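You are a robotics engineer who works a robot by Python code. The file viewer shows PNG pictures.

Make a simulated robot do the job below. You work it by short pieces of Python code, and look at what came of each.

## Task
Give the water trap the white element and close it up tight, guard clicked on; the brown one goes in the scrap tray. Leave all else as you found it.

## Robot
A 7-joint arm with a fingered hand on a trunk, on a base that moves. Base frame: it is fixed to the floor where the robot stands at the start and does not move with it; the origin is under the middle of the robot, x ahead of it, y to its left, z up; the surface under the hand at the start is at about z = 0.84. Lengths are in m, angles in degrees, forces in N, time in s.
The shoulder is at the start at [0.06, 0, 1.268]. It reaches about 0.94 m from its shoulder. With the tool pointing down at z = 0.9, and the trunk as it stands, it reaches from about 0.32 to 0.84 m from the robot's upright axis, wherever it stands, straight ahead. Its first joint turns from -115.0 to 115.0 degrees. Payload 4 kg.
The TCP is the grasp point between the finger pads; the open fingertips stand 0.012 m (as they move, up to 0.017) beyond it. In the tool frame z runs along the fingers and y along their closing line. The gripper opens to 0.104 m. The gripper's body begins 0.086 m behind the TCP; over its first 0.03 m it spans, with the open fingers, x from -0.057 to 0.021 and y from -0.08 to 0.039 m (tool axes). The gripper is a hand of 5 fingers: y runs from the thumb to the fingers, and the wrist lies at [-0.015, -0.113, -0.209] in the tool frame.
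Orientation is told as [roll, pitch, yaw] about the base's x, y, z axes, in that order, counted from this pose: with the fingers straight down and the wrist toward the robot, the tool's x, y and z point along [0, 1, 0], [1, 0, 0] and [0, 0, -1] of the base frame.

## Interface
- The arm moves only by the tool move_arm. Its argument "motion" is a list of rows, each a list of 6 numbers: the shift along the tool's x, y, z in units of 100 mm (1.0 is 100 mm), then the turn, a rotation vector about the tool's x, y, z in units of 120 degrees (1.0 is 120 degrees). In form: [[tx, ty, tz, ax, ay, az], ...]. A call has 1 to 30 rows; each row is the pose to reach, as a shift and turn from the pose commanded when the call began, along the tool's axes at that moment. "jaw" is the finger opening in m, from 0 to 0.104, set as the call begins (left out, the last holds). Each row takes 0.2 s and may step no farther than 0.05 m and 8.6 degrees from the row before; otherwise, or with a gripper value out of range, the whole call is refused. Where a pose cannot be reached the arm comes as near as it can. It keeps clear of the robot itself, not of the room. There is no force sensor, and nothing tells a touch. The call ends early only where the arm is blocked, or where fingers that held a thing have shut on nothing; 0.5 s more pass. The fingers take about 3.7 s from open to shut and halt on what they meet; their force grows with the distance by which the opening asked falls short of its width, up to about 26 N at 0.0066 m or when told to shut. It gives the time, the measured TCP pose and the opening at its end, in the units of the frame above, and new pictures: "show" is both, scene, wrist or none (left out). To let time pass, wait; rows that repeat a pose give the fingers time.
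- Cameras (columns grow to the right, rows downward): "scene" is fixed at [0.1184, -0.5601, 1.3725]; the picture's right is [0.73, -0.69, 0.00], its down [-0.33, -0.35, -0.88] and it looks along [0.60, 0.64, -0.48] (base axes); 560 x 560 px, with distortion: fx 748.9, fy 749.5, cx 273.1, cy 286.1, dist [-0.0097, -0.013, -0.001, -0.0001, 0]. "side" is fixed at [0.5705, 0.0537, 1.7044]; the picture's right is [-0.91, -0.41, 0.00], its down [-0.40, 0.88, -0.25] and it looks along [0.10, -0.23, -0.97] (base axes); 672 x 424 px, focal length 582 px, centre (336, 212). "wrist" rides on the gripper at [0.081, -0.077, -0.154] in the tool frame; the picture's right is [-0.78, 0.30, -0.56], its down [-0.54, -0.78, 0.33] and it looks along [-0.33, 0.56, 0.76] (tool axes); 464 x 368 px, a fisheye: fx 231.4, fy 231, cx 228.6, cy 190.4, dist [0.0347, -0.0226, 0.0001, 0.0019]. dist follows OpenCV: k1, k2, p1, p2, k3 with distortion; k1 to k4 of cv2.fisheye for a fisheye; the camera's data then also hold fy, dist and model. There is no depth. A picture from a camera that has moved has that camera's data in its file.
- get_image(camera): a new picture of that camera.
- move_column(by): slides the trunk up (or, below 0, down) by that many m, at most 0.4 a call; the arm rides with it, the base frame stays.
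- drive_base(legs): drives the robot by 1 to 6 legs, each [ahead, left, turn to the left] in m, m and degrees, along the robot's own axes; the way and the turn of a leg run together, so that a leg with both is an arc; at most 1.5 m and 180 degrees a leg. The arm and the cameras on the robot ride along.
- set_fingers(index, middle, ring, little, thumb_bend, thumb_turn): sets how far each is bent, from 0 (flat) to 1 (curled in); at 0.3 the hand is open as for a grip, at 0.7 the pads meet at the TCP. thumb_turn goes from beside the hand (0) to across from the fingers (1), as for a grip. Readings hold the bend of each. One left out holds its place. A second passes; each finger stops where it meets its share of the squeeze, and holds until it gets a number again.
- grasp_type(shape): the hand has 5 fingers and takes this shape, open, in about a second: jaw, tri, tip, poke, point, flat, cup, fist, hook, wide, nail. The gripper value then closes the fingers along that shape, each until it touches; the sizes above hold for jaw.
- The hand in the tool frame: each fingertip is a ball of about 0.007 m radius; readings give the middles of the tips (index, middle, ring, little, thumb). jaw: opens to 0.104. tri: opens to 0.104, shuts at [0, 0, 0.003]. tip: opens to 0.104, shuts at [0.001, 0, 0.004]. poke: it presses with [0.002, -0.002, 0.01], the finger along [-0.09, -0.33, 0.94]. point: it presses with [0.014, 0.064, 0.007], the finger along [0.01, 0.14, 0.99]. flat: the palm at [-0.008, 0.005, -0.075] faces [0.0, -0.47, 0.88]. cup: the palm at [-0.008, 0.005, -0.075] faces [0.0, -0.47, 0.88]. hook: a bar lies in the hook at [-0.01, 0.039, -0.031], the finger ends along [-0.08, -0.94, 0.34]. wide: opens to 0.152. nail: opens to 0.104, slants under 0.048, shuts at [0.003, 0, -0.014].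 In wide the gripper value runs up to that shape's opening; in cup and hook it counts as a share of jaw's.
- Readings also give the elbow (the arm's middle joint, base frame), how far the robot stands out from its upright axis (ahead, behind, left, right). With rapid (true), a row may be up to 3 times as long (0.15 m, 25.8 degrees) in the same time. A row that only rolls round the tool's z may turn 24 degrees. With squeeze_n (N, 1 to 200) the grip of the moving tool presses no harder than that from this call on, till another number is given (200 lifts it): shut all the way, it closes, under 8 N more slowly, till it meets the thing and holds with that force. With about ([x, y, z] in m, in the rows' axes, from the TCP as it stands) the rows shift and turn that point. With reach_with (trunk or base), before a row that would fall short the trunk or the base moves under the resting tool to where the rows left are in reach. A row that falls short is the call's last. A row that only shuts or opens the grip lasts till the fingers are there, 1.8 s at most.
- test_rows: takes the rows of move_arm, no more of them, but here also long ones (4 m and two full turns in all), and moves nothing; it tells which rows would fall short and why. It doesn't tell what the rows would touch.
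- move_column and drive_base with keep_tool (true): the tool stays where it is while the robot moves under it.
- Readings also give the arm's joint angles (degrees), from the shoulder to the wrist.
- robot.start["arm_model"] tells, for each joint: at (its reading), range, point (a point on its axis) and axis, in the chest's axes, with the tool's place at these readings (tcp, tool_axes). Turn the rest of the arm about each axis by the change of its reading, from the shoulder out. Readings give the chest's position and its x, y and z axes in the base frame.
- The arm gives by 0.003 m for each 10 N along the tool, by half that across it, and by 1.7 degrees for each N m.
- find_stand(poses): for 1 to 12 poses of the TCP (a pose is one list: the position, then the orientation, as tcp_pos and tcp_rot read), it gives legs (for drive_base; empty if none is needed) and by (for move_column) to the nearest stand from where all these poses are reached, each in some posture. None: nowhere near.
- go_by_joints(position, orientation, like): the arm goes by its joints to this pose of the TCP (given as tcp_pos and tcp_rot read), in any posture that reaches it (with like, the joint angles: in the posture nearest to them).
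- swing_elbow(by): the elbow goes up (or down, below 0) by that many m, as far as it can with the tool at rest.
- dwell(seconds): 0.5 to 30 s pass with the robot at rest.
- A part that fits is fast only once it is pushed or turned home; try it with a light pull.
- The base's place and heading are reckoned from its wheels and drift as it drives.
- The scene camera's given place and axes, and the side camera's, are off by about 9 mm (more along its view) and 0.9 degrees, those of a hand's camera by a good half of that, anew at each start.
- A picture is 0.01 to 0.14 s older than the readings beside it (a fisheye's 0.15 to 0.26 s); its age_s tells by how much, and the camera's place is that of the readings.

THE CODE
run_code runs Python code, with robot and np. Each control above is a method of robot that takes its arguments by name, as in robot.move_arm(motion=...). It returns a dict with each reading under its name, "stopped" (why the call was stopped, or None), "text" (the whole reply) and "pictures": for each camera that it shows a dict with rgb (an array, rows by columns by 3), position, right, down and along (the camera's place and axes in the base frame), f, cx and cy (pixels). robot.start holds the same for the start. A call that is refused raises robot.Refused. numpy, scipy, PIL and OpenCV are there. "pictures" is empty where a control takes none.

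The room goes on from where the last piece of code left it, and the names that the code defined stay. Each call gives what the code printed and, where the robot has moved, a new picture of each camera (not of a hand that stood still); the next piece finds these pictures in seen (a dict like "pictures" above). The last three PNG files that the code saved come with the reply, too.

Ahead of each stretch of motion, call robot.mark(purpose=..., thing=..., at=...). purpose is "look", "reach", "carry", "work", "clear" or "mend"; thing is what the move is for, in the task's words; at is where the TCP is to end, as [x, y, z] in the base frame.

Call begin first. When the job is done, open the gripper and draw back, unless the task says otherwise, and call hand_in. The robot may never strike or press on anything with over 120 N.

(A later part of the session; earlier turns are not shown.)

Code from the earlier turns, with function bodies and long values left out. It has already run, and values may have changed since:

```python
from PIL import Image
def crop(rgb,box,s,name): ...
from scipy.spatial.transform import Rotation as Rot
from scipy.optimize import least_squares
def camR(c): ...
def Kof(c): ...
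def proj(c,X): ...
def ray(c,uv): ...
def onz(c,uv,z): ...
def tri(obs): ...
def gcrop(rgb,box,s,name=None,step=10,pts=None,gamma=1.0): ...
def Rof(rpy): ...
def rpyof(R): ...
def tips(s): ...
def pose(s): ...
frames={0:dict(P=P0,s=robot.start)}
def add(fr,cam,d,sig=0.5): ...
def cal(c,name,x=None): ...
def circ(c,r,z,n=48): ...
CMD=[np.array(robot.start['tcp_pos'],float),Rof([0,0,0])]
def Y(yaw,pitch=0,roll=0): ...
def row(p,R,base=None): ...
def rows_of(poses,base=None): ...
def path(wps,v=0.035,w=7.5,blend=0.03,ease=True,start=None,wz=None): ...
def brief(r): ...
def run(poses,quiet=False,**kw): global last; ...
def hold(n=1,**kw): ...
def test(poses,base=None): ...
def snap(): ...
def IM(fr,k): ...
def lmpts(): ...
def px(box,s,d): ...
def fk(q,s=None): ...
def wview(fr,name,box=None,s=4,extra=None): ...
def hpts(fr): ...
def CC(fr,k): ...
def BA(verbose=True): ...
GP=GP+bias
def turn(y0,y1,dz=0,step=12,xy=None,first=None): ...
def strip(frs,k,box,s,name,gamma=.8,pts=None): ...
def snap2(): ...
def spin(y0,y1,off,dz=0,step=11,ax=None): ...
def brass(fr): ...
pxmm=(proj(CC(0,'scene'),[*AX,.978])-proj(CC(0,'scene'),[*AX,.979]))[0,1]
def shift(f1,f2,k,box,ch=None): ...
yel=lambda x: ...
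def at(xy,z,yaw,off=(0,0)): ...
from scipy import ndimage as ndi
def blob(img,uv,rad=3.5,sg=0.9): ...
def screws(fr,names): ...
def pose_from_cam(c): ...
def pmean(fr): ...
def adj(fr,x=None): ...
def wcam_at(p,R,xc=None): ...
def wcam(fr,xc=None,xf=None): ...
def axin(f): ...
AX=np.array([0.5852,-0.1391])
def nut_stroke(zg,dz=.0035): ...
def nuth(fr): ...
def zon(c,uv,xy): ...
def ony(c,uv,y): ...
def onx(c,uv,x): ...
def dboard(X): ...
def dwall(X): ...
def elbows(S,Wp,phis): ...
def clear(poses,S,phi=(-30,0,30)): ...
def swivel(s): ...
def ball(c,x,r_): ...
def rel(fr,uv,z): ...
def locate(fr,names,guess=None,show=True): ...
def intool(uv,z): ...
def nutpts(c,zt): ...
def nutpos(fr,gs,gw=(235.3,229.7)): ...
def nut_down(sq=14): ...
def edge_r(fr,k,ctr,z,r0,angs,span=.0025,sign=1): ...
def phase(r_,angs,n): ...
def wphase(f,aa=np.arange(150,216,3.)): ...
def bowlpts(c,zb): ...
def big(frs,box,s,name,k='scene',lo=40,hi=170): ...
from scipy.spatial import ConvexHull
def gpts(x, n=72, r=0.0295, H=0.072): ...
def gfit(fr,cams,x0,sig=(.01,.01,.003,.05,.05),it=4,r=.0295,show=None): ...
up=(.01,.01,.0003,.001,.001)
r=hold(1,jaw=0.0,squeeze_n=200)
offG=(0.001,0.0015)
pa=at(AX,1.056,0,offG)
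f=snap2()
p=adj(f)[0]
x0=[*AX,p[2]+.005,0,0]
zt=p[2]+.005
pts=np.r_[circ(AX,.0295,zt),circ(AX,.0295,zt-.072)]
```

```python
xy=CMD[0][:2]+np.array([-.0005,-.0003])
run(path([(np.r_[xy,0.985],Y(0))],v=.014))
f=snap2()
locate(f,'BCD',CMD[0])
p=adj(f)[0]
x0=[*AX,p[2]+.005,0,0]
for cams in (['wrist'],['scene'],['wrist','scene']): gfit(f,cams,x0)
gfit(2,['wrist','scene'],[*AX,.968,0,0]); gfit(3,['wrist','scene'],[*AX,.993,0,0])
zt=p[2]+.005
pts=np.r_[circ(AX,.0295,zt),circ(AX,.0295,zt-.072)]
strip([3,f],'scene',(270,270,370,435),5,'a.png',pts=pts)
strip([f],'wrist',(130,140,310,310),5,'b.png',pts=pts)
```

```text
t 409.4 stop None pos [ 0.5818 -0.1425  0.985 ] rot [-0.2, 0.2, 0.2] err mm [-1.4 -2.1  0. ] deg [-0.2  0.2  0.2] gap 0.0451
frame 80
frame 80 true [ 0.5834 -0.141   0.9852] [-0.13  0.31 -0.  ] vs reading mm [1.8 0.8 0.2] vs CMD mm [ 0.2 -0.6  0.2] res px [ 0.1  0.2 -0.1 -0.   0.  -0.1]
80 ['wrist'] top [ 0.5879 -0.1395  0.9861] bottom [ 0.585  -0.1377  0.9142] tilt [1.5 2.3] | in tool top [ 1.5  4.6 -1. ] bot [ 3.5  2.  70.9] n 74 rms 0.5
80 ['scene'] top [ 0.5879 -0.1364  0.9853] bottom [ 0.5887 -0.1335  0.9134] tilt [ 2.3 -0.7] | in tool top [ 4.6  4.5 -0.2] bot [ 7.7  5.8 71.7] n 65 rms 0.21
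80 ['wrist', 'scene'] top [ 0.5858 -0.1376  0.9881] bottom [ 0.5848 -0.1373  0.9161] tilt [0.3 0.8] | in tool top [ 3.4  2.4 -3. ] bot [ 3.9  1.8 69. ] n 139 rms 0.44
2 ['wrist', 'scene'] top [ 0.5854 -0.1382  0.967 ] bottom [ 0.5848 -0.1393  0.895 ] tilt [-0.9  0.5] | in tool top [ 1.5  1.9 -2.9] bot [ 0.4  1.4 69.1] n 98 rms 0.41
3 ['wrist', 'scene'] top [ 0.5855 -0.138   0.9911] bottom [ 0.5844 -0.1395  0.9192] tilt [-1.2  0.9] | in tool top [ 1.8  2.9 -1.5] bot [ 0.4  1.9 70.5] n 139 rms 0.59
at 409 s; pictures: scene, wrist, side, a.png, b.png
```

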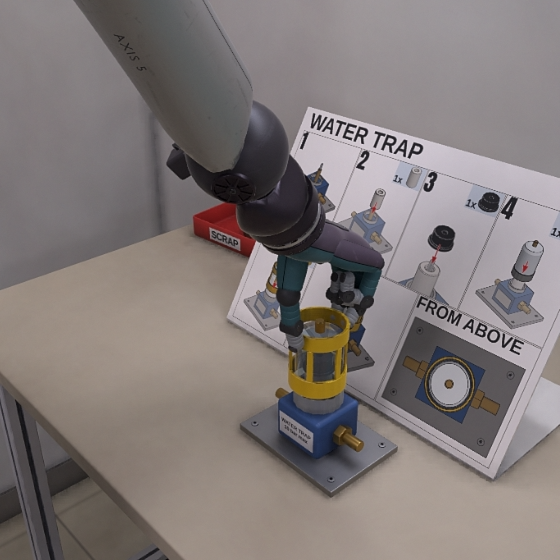

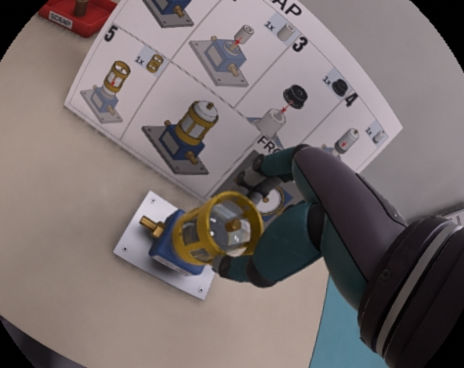

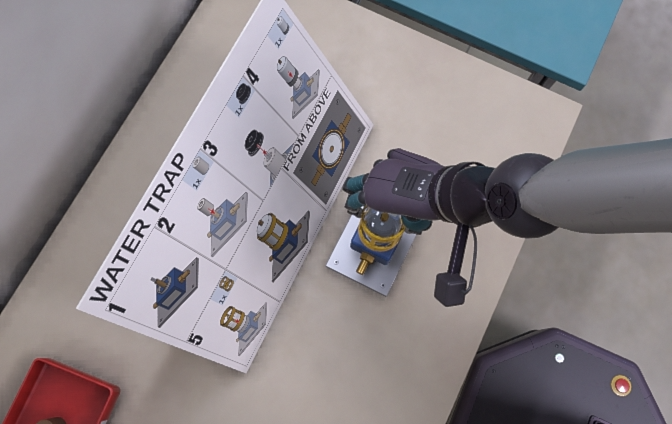

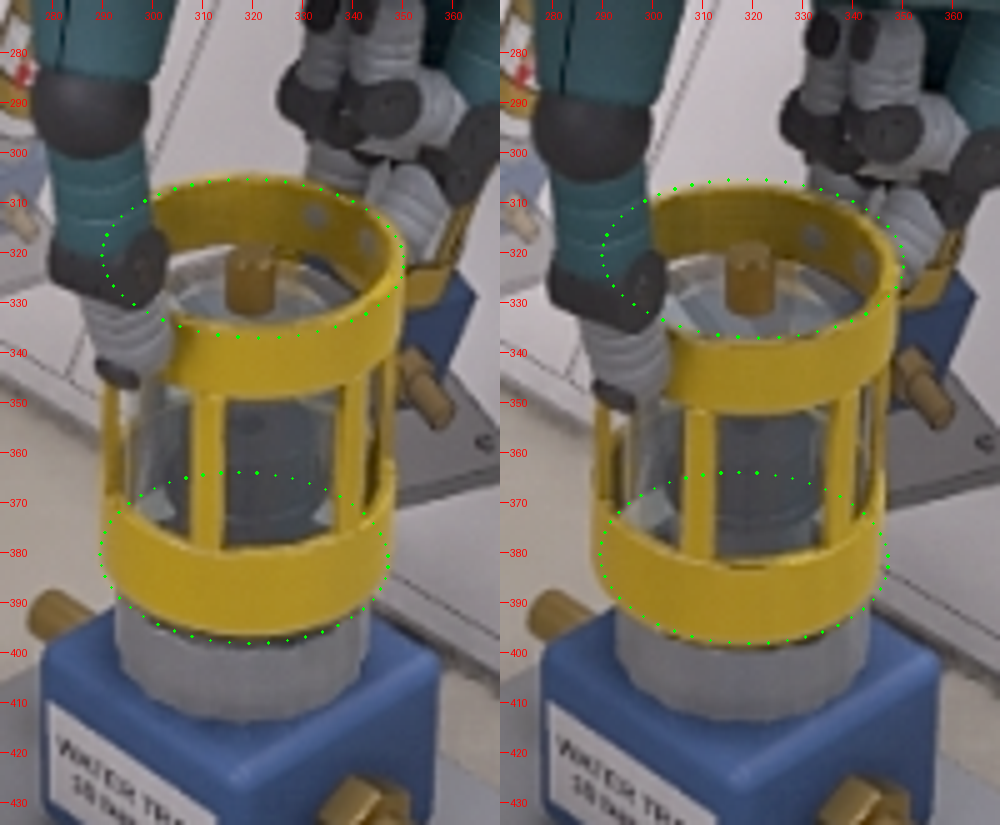

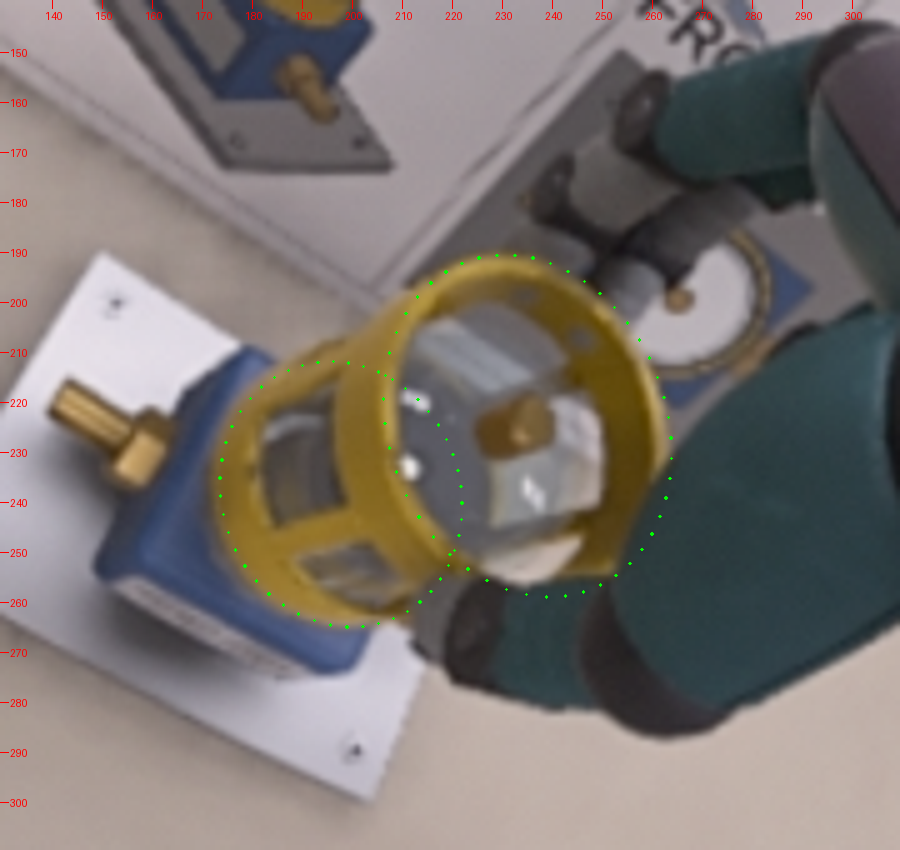

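```python
xy=xy+np.array([0.0,-.0018])
robot.mark(purpose="work",thing="guard",at=[float(xy[0]),float(xy[1]),0.963])
run([(np.r_[xy,z],Y(0)) for z in [0.984,0.982,0.979,0.975,0.971,0.967,0.9645,0.963]])
def gstate(name='a.png'):
    f=snap2(); locate(f,'BCD',CMD[0]); p=adj(f)[0]
    gfit(f,['wrist','scene'],[*AX,max(p[2]+.003,.967),0,0])
    print('low ring shift vs seated px',shift(2,f,'scene',(285,385,352,422),yel),'tips',np.round(np.array(frames[f]['s']['fingertips'])[[0,1,4]]*1e3,1).tolist())
    strip([2,f],'scene',(270,290,370,435),5,name)
    return f
f=gstate()
```

```text
t 411.2 stop None pos [ 0.582  -0.1446  0.9642] rot [-0.2, 0.2, 0.2] err mm [-1.2 -2.4  1.2] deg [-0.2  0.2  0.2] gap 0.0454
frame 81
frame 81 true [ 0.5832 -0.1425  0.964 ] [-0.15  0.18  0.06] vs reading mm [0.7 1.6 0.1] vs CMD mm [ 0.  -0.3  1. ] res px [ 0.1  0.  -0.1 -0.1  0.   0. ]
81 ['wrist', 'scene'] top [ 0.5859 -0.1384  0.9678] bottom [ 0.5848 -0.1388  0.8958] tilt [-0.3  0.9] | in tool top [ 4.1  2.7 -3.8] bot [ 3.9  1.8 68.2] n 104 rms 0.48
low ring shift vs seated px (array([-0.73, -0.79]), 0.988) tips [[7.7, 34.4, 4.1], [-8.1, 31.4, 4.4], [2.9, -33.1, 2.9]]
at 411 s; pictures: scene, wrist, side, a.png
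```

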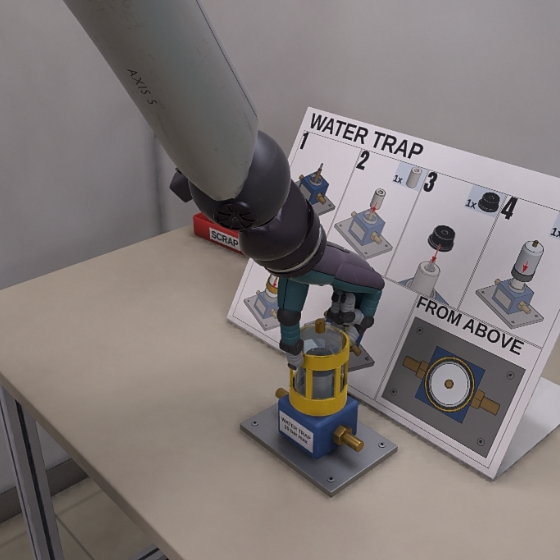

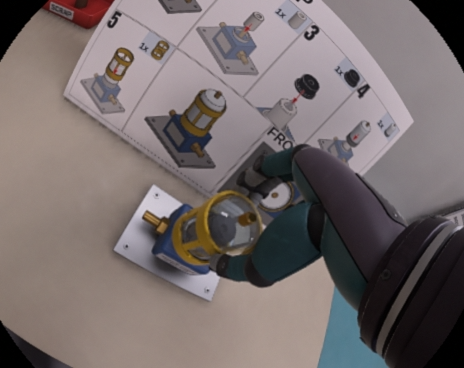

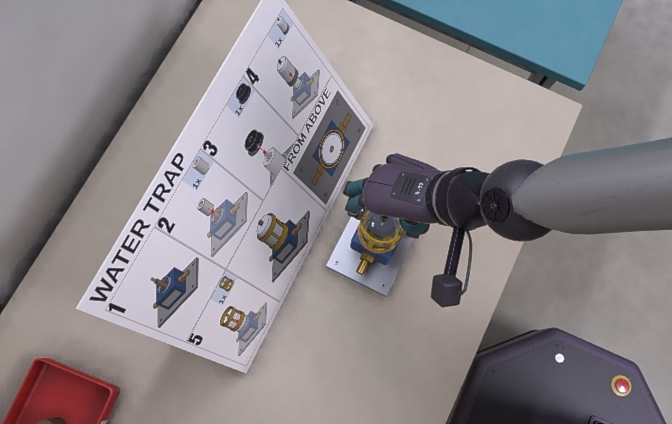

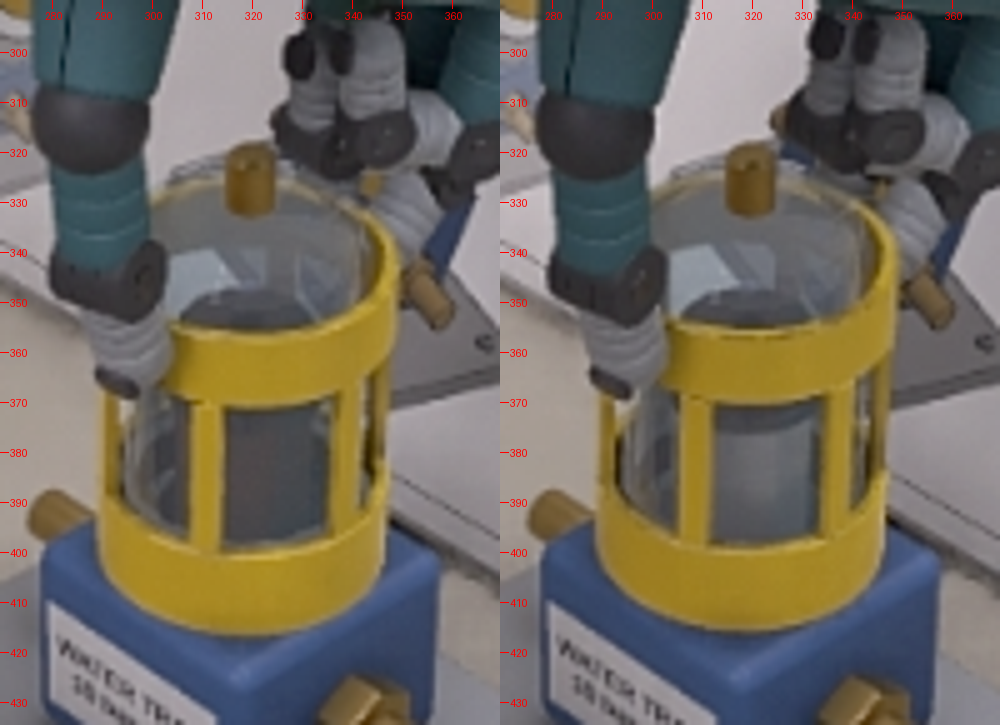

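```python
xy=xy+np.array([0.0002,-.0004])
robot.mark(purpose="work",thing="guard",at=[float(xy[0]),float(xy[1]),0.958])
run([(np.r_[xy,z],Y(0)) for z in [0.9615,0.960,0.9585,0.9572]])
f=gstate()
```

```text
t 412.2 stop None pos [ 0.5817 -0.1443  0.9615] rot [-0.2, 0.1, 0.1] err mm [-1.7 -1.7  4.3] deg [-0.2  0.1  0.1] gap 0.0451
frame 82
frame 82 true [ 0.5838 -0.1418  0.9617] [-0.18  0.1   0.01] vs reading mm [ 1.5  2.1 -0.1] vs CMD mm [0.4 0.8 4.5] res px [-0.  -0.  -0.  -0.   0.   0.1]
82 ['wrist', 'scene'] top [ 0.5863 -0.1382  0.9666] bottom [ 0.585  -0.139   0.8946] tilt [-0.6  1. ] | in tool top [ 3.5  2.5 -4.9] bot [ 3.1  1.3 67.1] n 100 rms 0.42
low ring shift vs seated px (array([-0.41, -0.02]), 0.99) tips [[7.7, 34.4, 4.1], [-8.1, 31.4, 4.4], [2.0, -32.5, 3.6]]
at 412 s; pictures: scene, wrist, side, a.png
```

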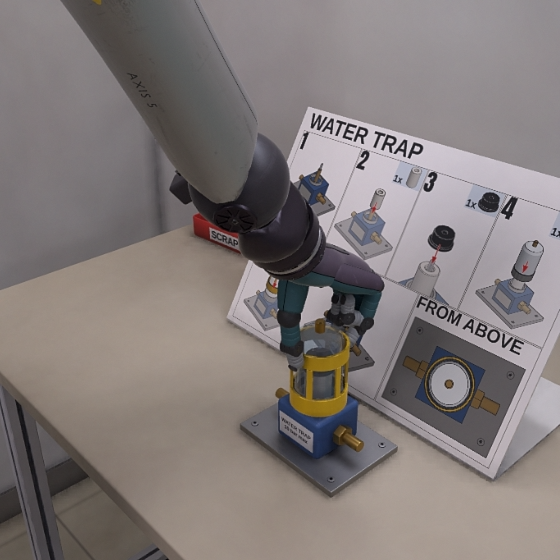

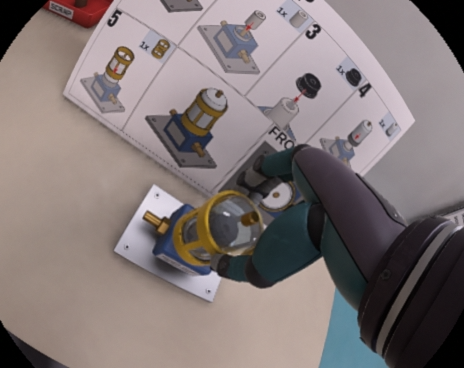

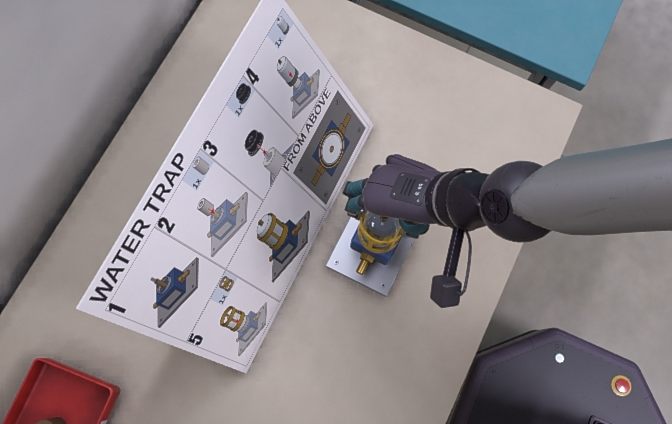

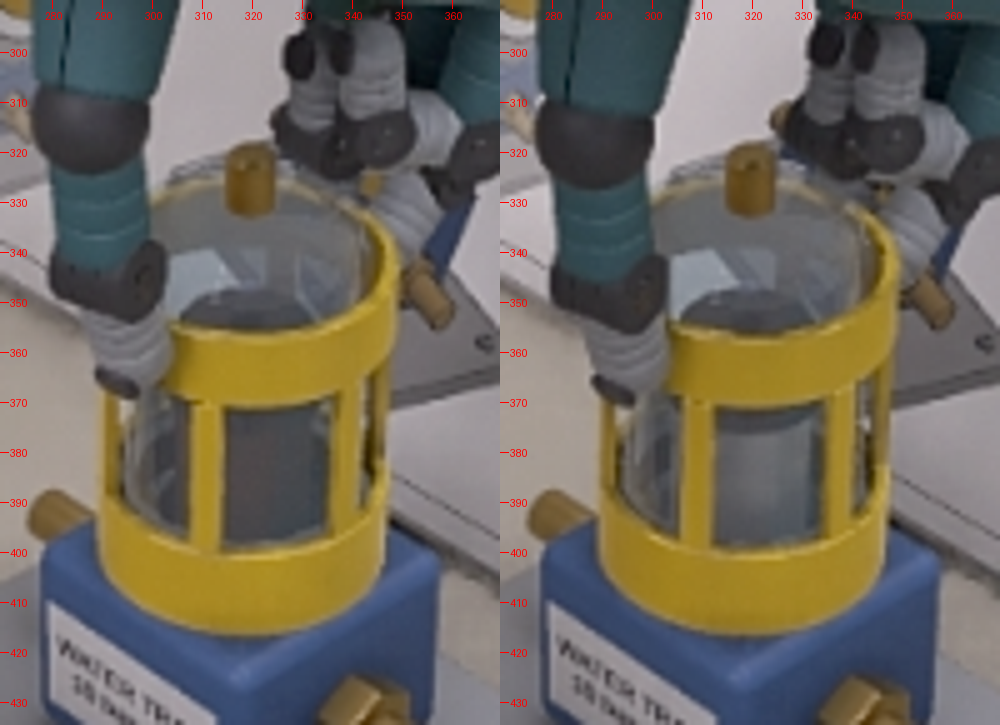

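```python
robot.mark(purpose="work",thing="guard",at=[float(xy[0]),float(xy[1]),0.965])
run([(np.r_[xy,z],Y(0)) for z in [0.960,0.9625,0.964,0.965]])
f=gstate()
print(shift(82,f,'scene',(285,385,352,422),yel), shift(82,f,'scene',(308,345,352,375),yel), shift(82,f,'scene',(280,260,340,300)))
```

```text
t 413.1 stop None pos [ 0.5817 -0.1444  0.9621] rot [-0.1, 0.4, -0.2] err mm [-1.7 -1.8 -2.9] deg [-0.1  0.4 -0.2] gap 0.045
frame 83
frame 83 true [ 0.5838 -0.1416  0.9625] [-0.1   0.36 -0.21] vs reading mm [ 2.   1.9 -0.1] vs CMD mm [ 0.4  1.  -2.5] res px [-0.1 -0.1  0.  -0.   0.1  0.1]
83 ['wrist', 'scene'] top [ 0.5862 -0.1381  0.9666] bottom [ 0.5849 -0.1391  0.8946] tilt [-0.8  1. ] | in tool top [ 3.5  2.4 -4.1] bot [ 2.7  1.6 67.9] n 100 rms 0.41
low ring shift vs seated px (array([-0.31, -0.01]), 0.993) tips [[10.4, 34.0, 3.8], [-8.1, 31.4, 4.4], [0.8, -31.9, 3.5]]
(array([0.12, 0.02]), 0.999) (array([ 0.06, -0.  ]), 0.999) (array([-0.21, -1.09]), 0.998)
at 413 s; pictures: scene, wrist, side, a.png
```

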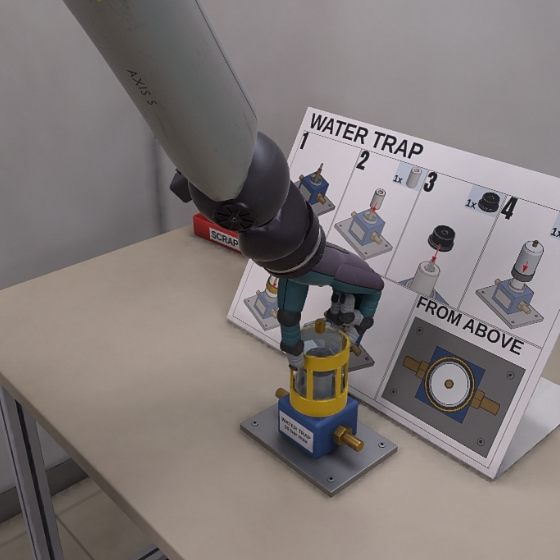

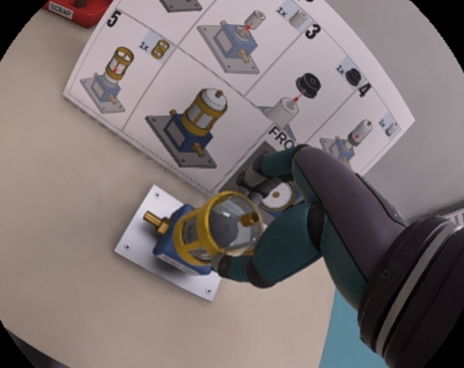

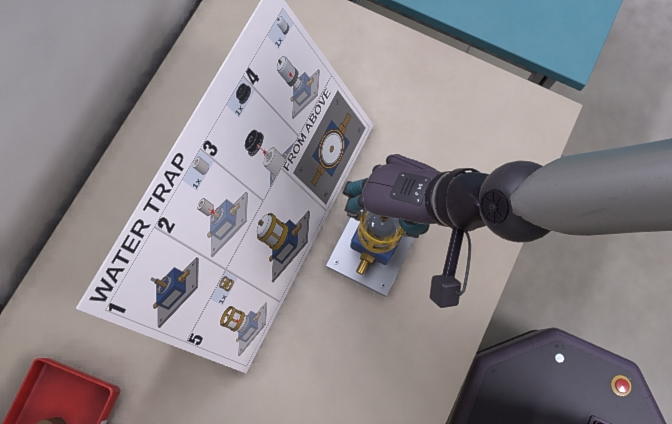

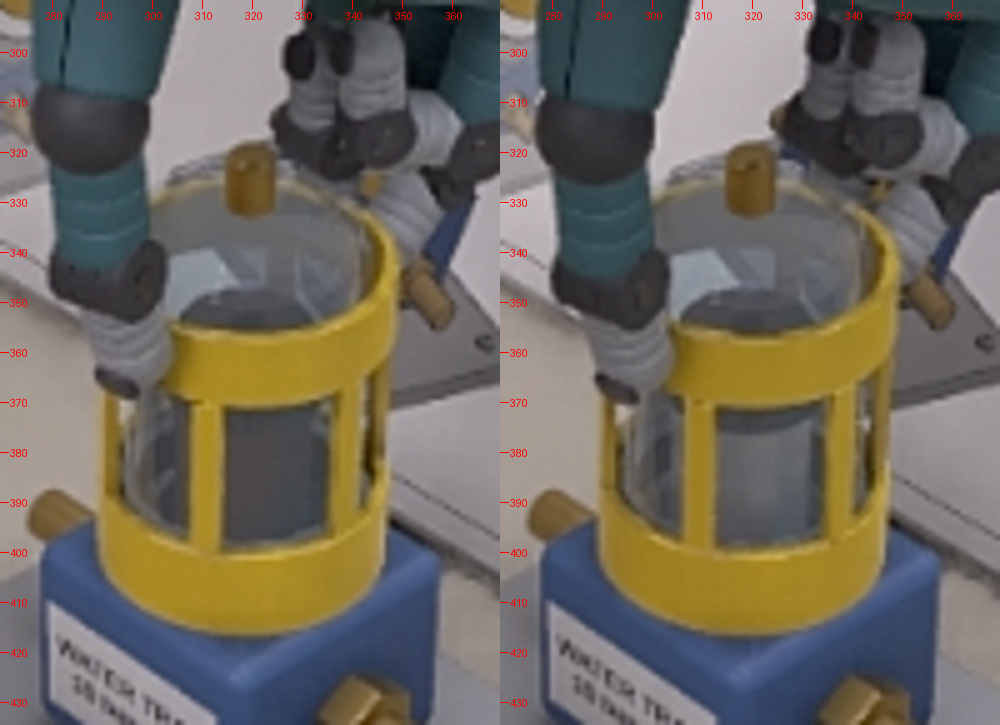

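```python
end=np.array([0.48,-0.09,1.10])
robot.mark(purpose="clear",thing="guard",at=end.tolist())
run([(np.r_[xy+np.array([.0003,.001]),0.963],Y(0))]*5,jaw=0.084)
run(path([(np.r_[CMD[0][:2],1.06],Y(0)),(end,Y(0))],v=.03,blend=.035))
f=snap2()
print('guard vs start',shift(0,f,'scene',(285,345,352,422),yel),'brass',(brass(0)-brass(f))/pxmm,'plate',shift(0,f,'scene',(240,425,400,500)),'board',shift(0,f,'scene',(380,200,540,440)),'tray',shift(0,f,'side',(5,350,125,415)))
strip([0,f],'scene',(260,300,380,460),5,'a.png')
strip([0,f],'scene',(180,180,290,270),5,'b.png')
o=Image.new('RGB',(1120,560)); o.paste(Image.fromarray(IM(0,'scene')),(0,0)); o.paste(Image.fromarray(IM(f,'scene')),(560,0)); o.save('c.png')
```

```text
t 414.7 stop None pos [ 0.5817 -0.1442  0.9618] rot [0.0, 0.2, 0.2] err mm [-2.  -2.6 -1.2] deg [-0.   0.2  0.2] gap 0.0841
t 417.2 stop None pos [ 0.4778 -0.0932  1.0999] rot [0.0, 0.2, 0.2] err mm [-2.2 -3.2 -0.1] deg [-0.   0.2  0.2] gap 0.0842
frame 84
guard vs start (array([-0.28, -0.03]), 0.992) brass 0.08588209449891634 plate (array([-0.01,  0.01]), 1.0) board (array([-0.  ,  0.01]), 0.998) tray (array([-0.01,  0.05]), 0.997)
at 417 s; pictures: scene, wrist, side, a.png, b.png, c.png
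```

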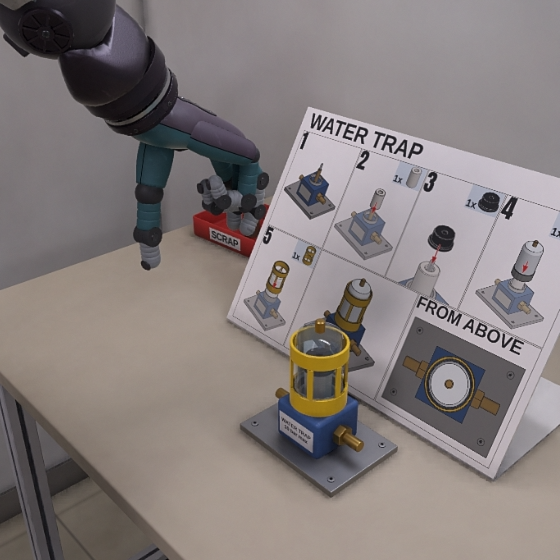

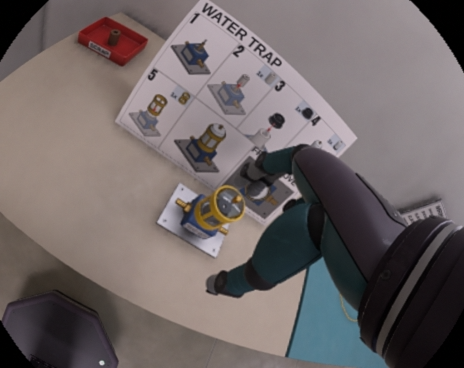

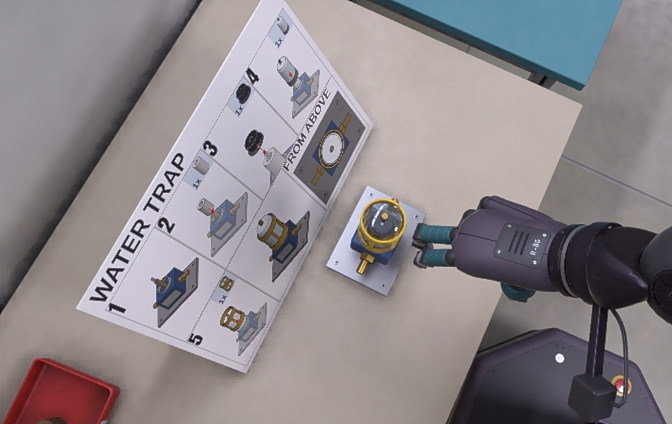

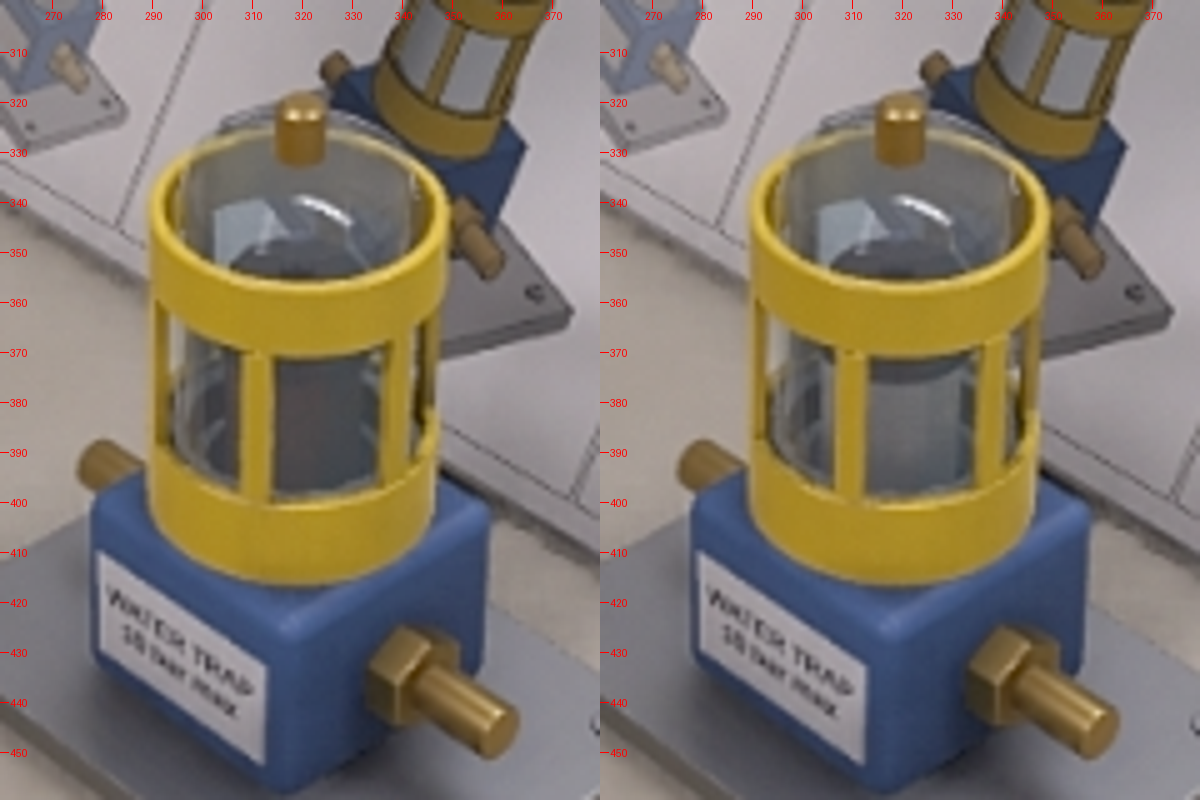

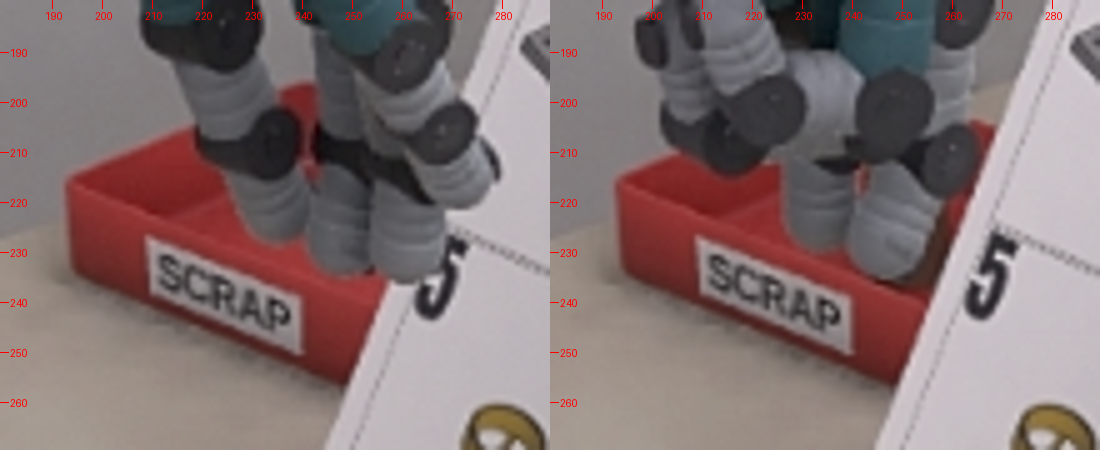

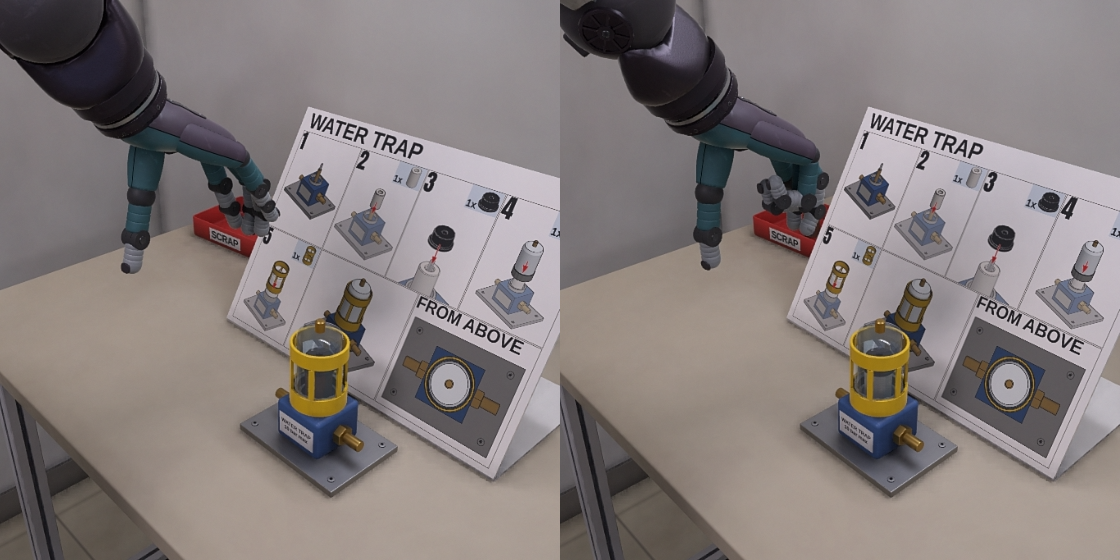

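Request:
hand_in()

```text
Handed in.
```

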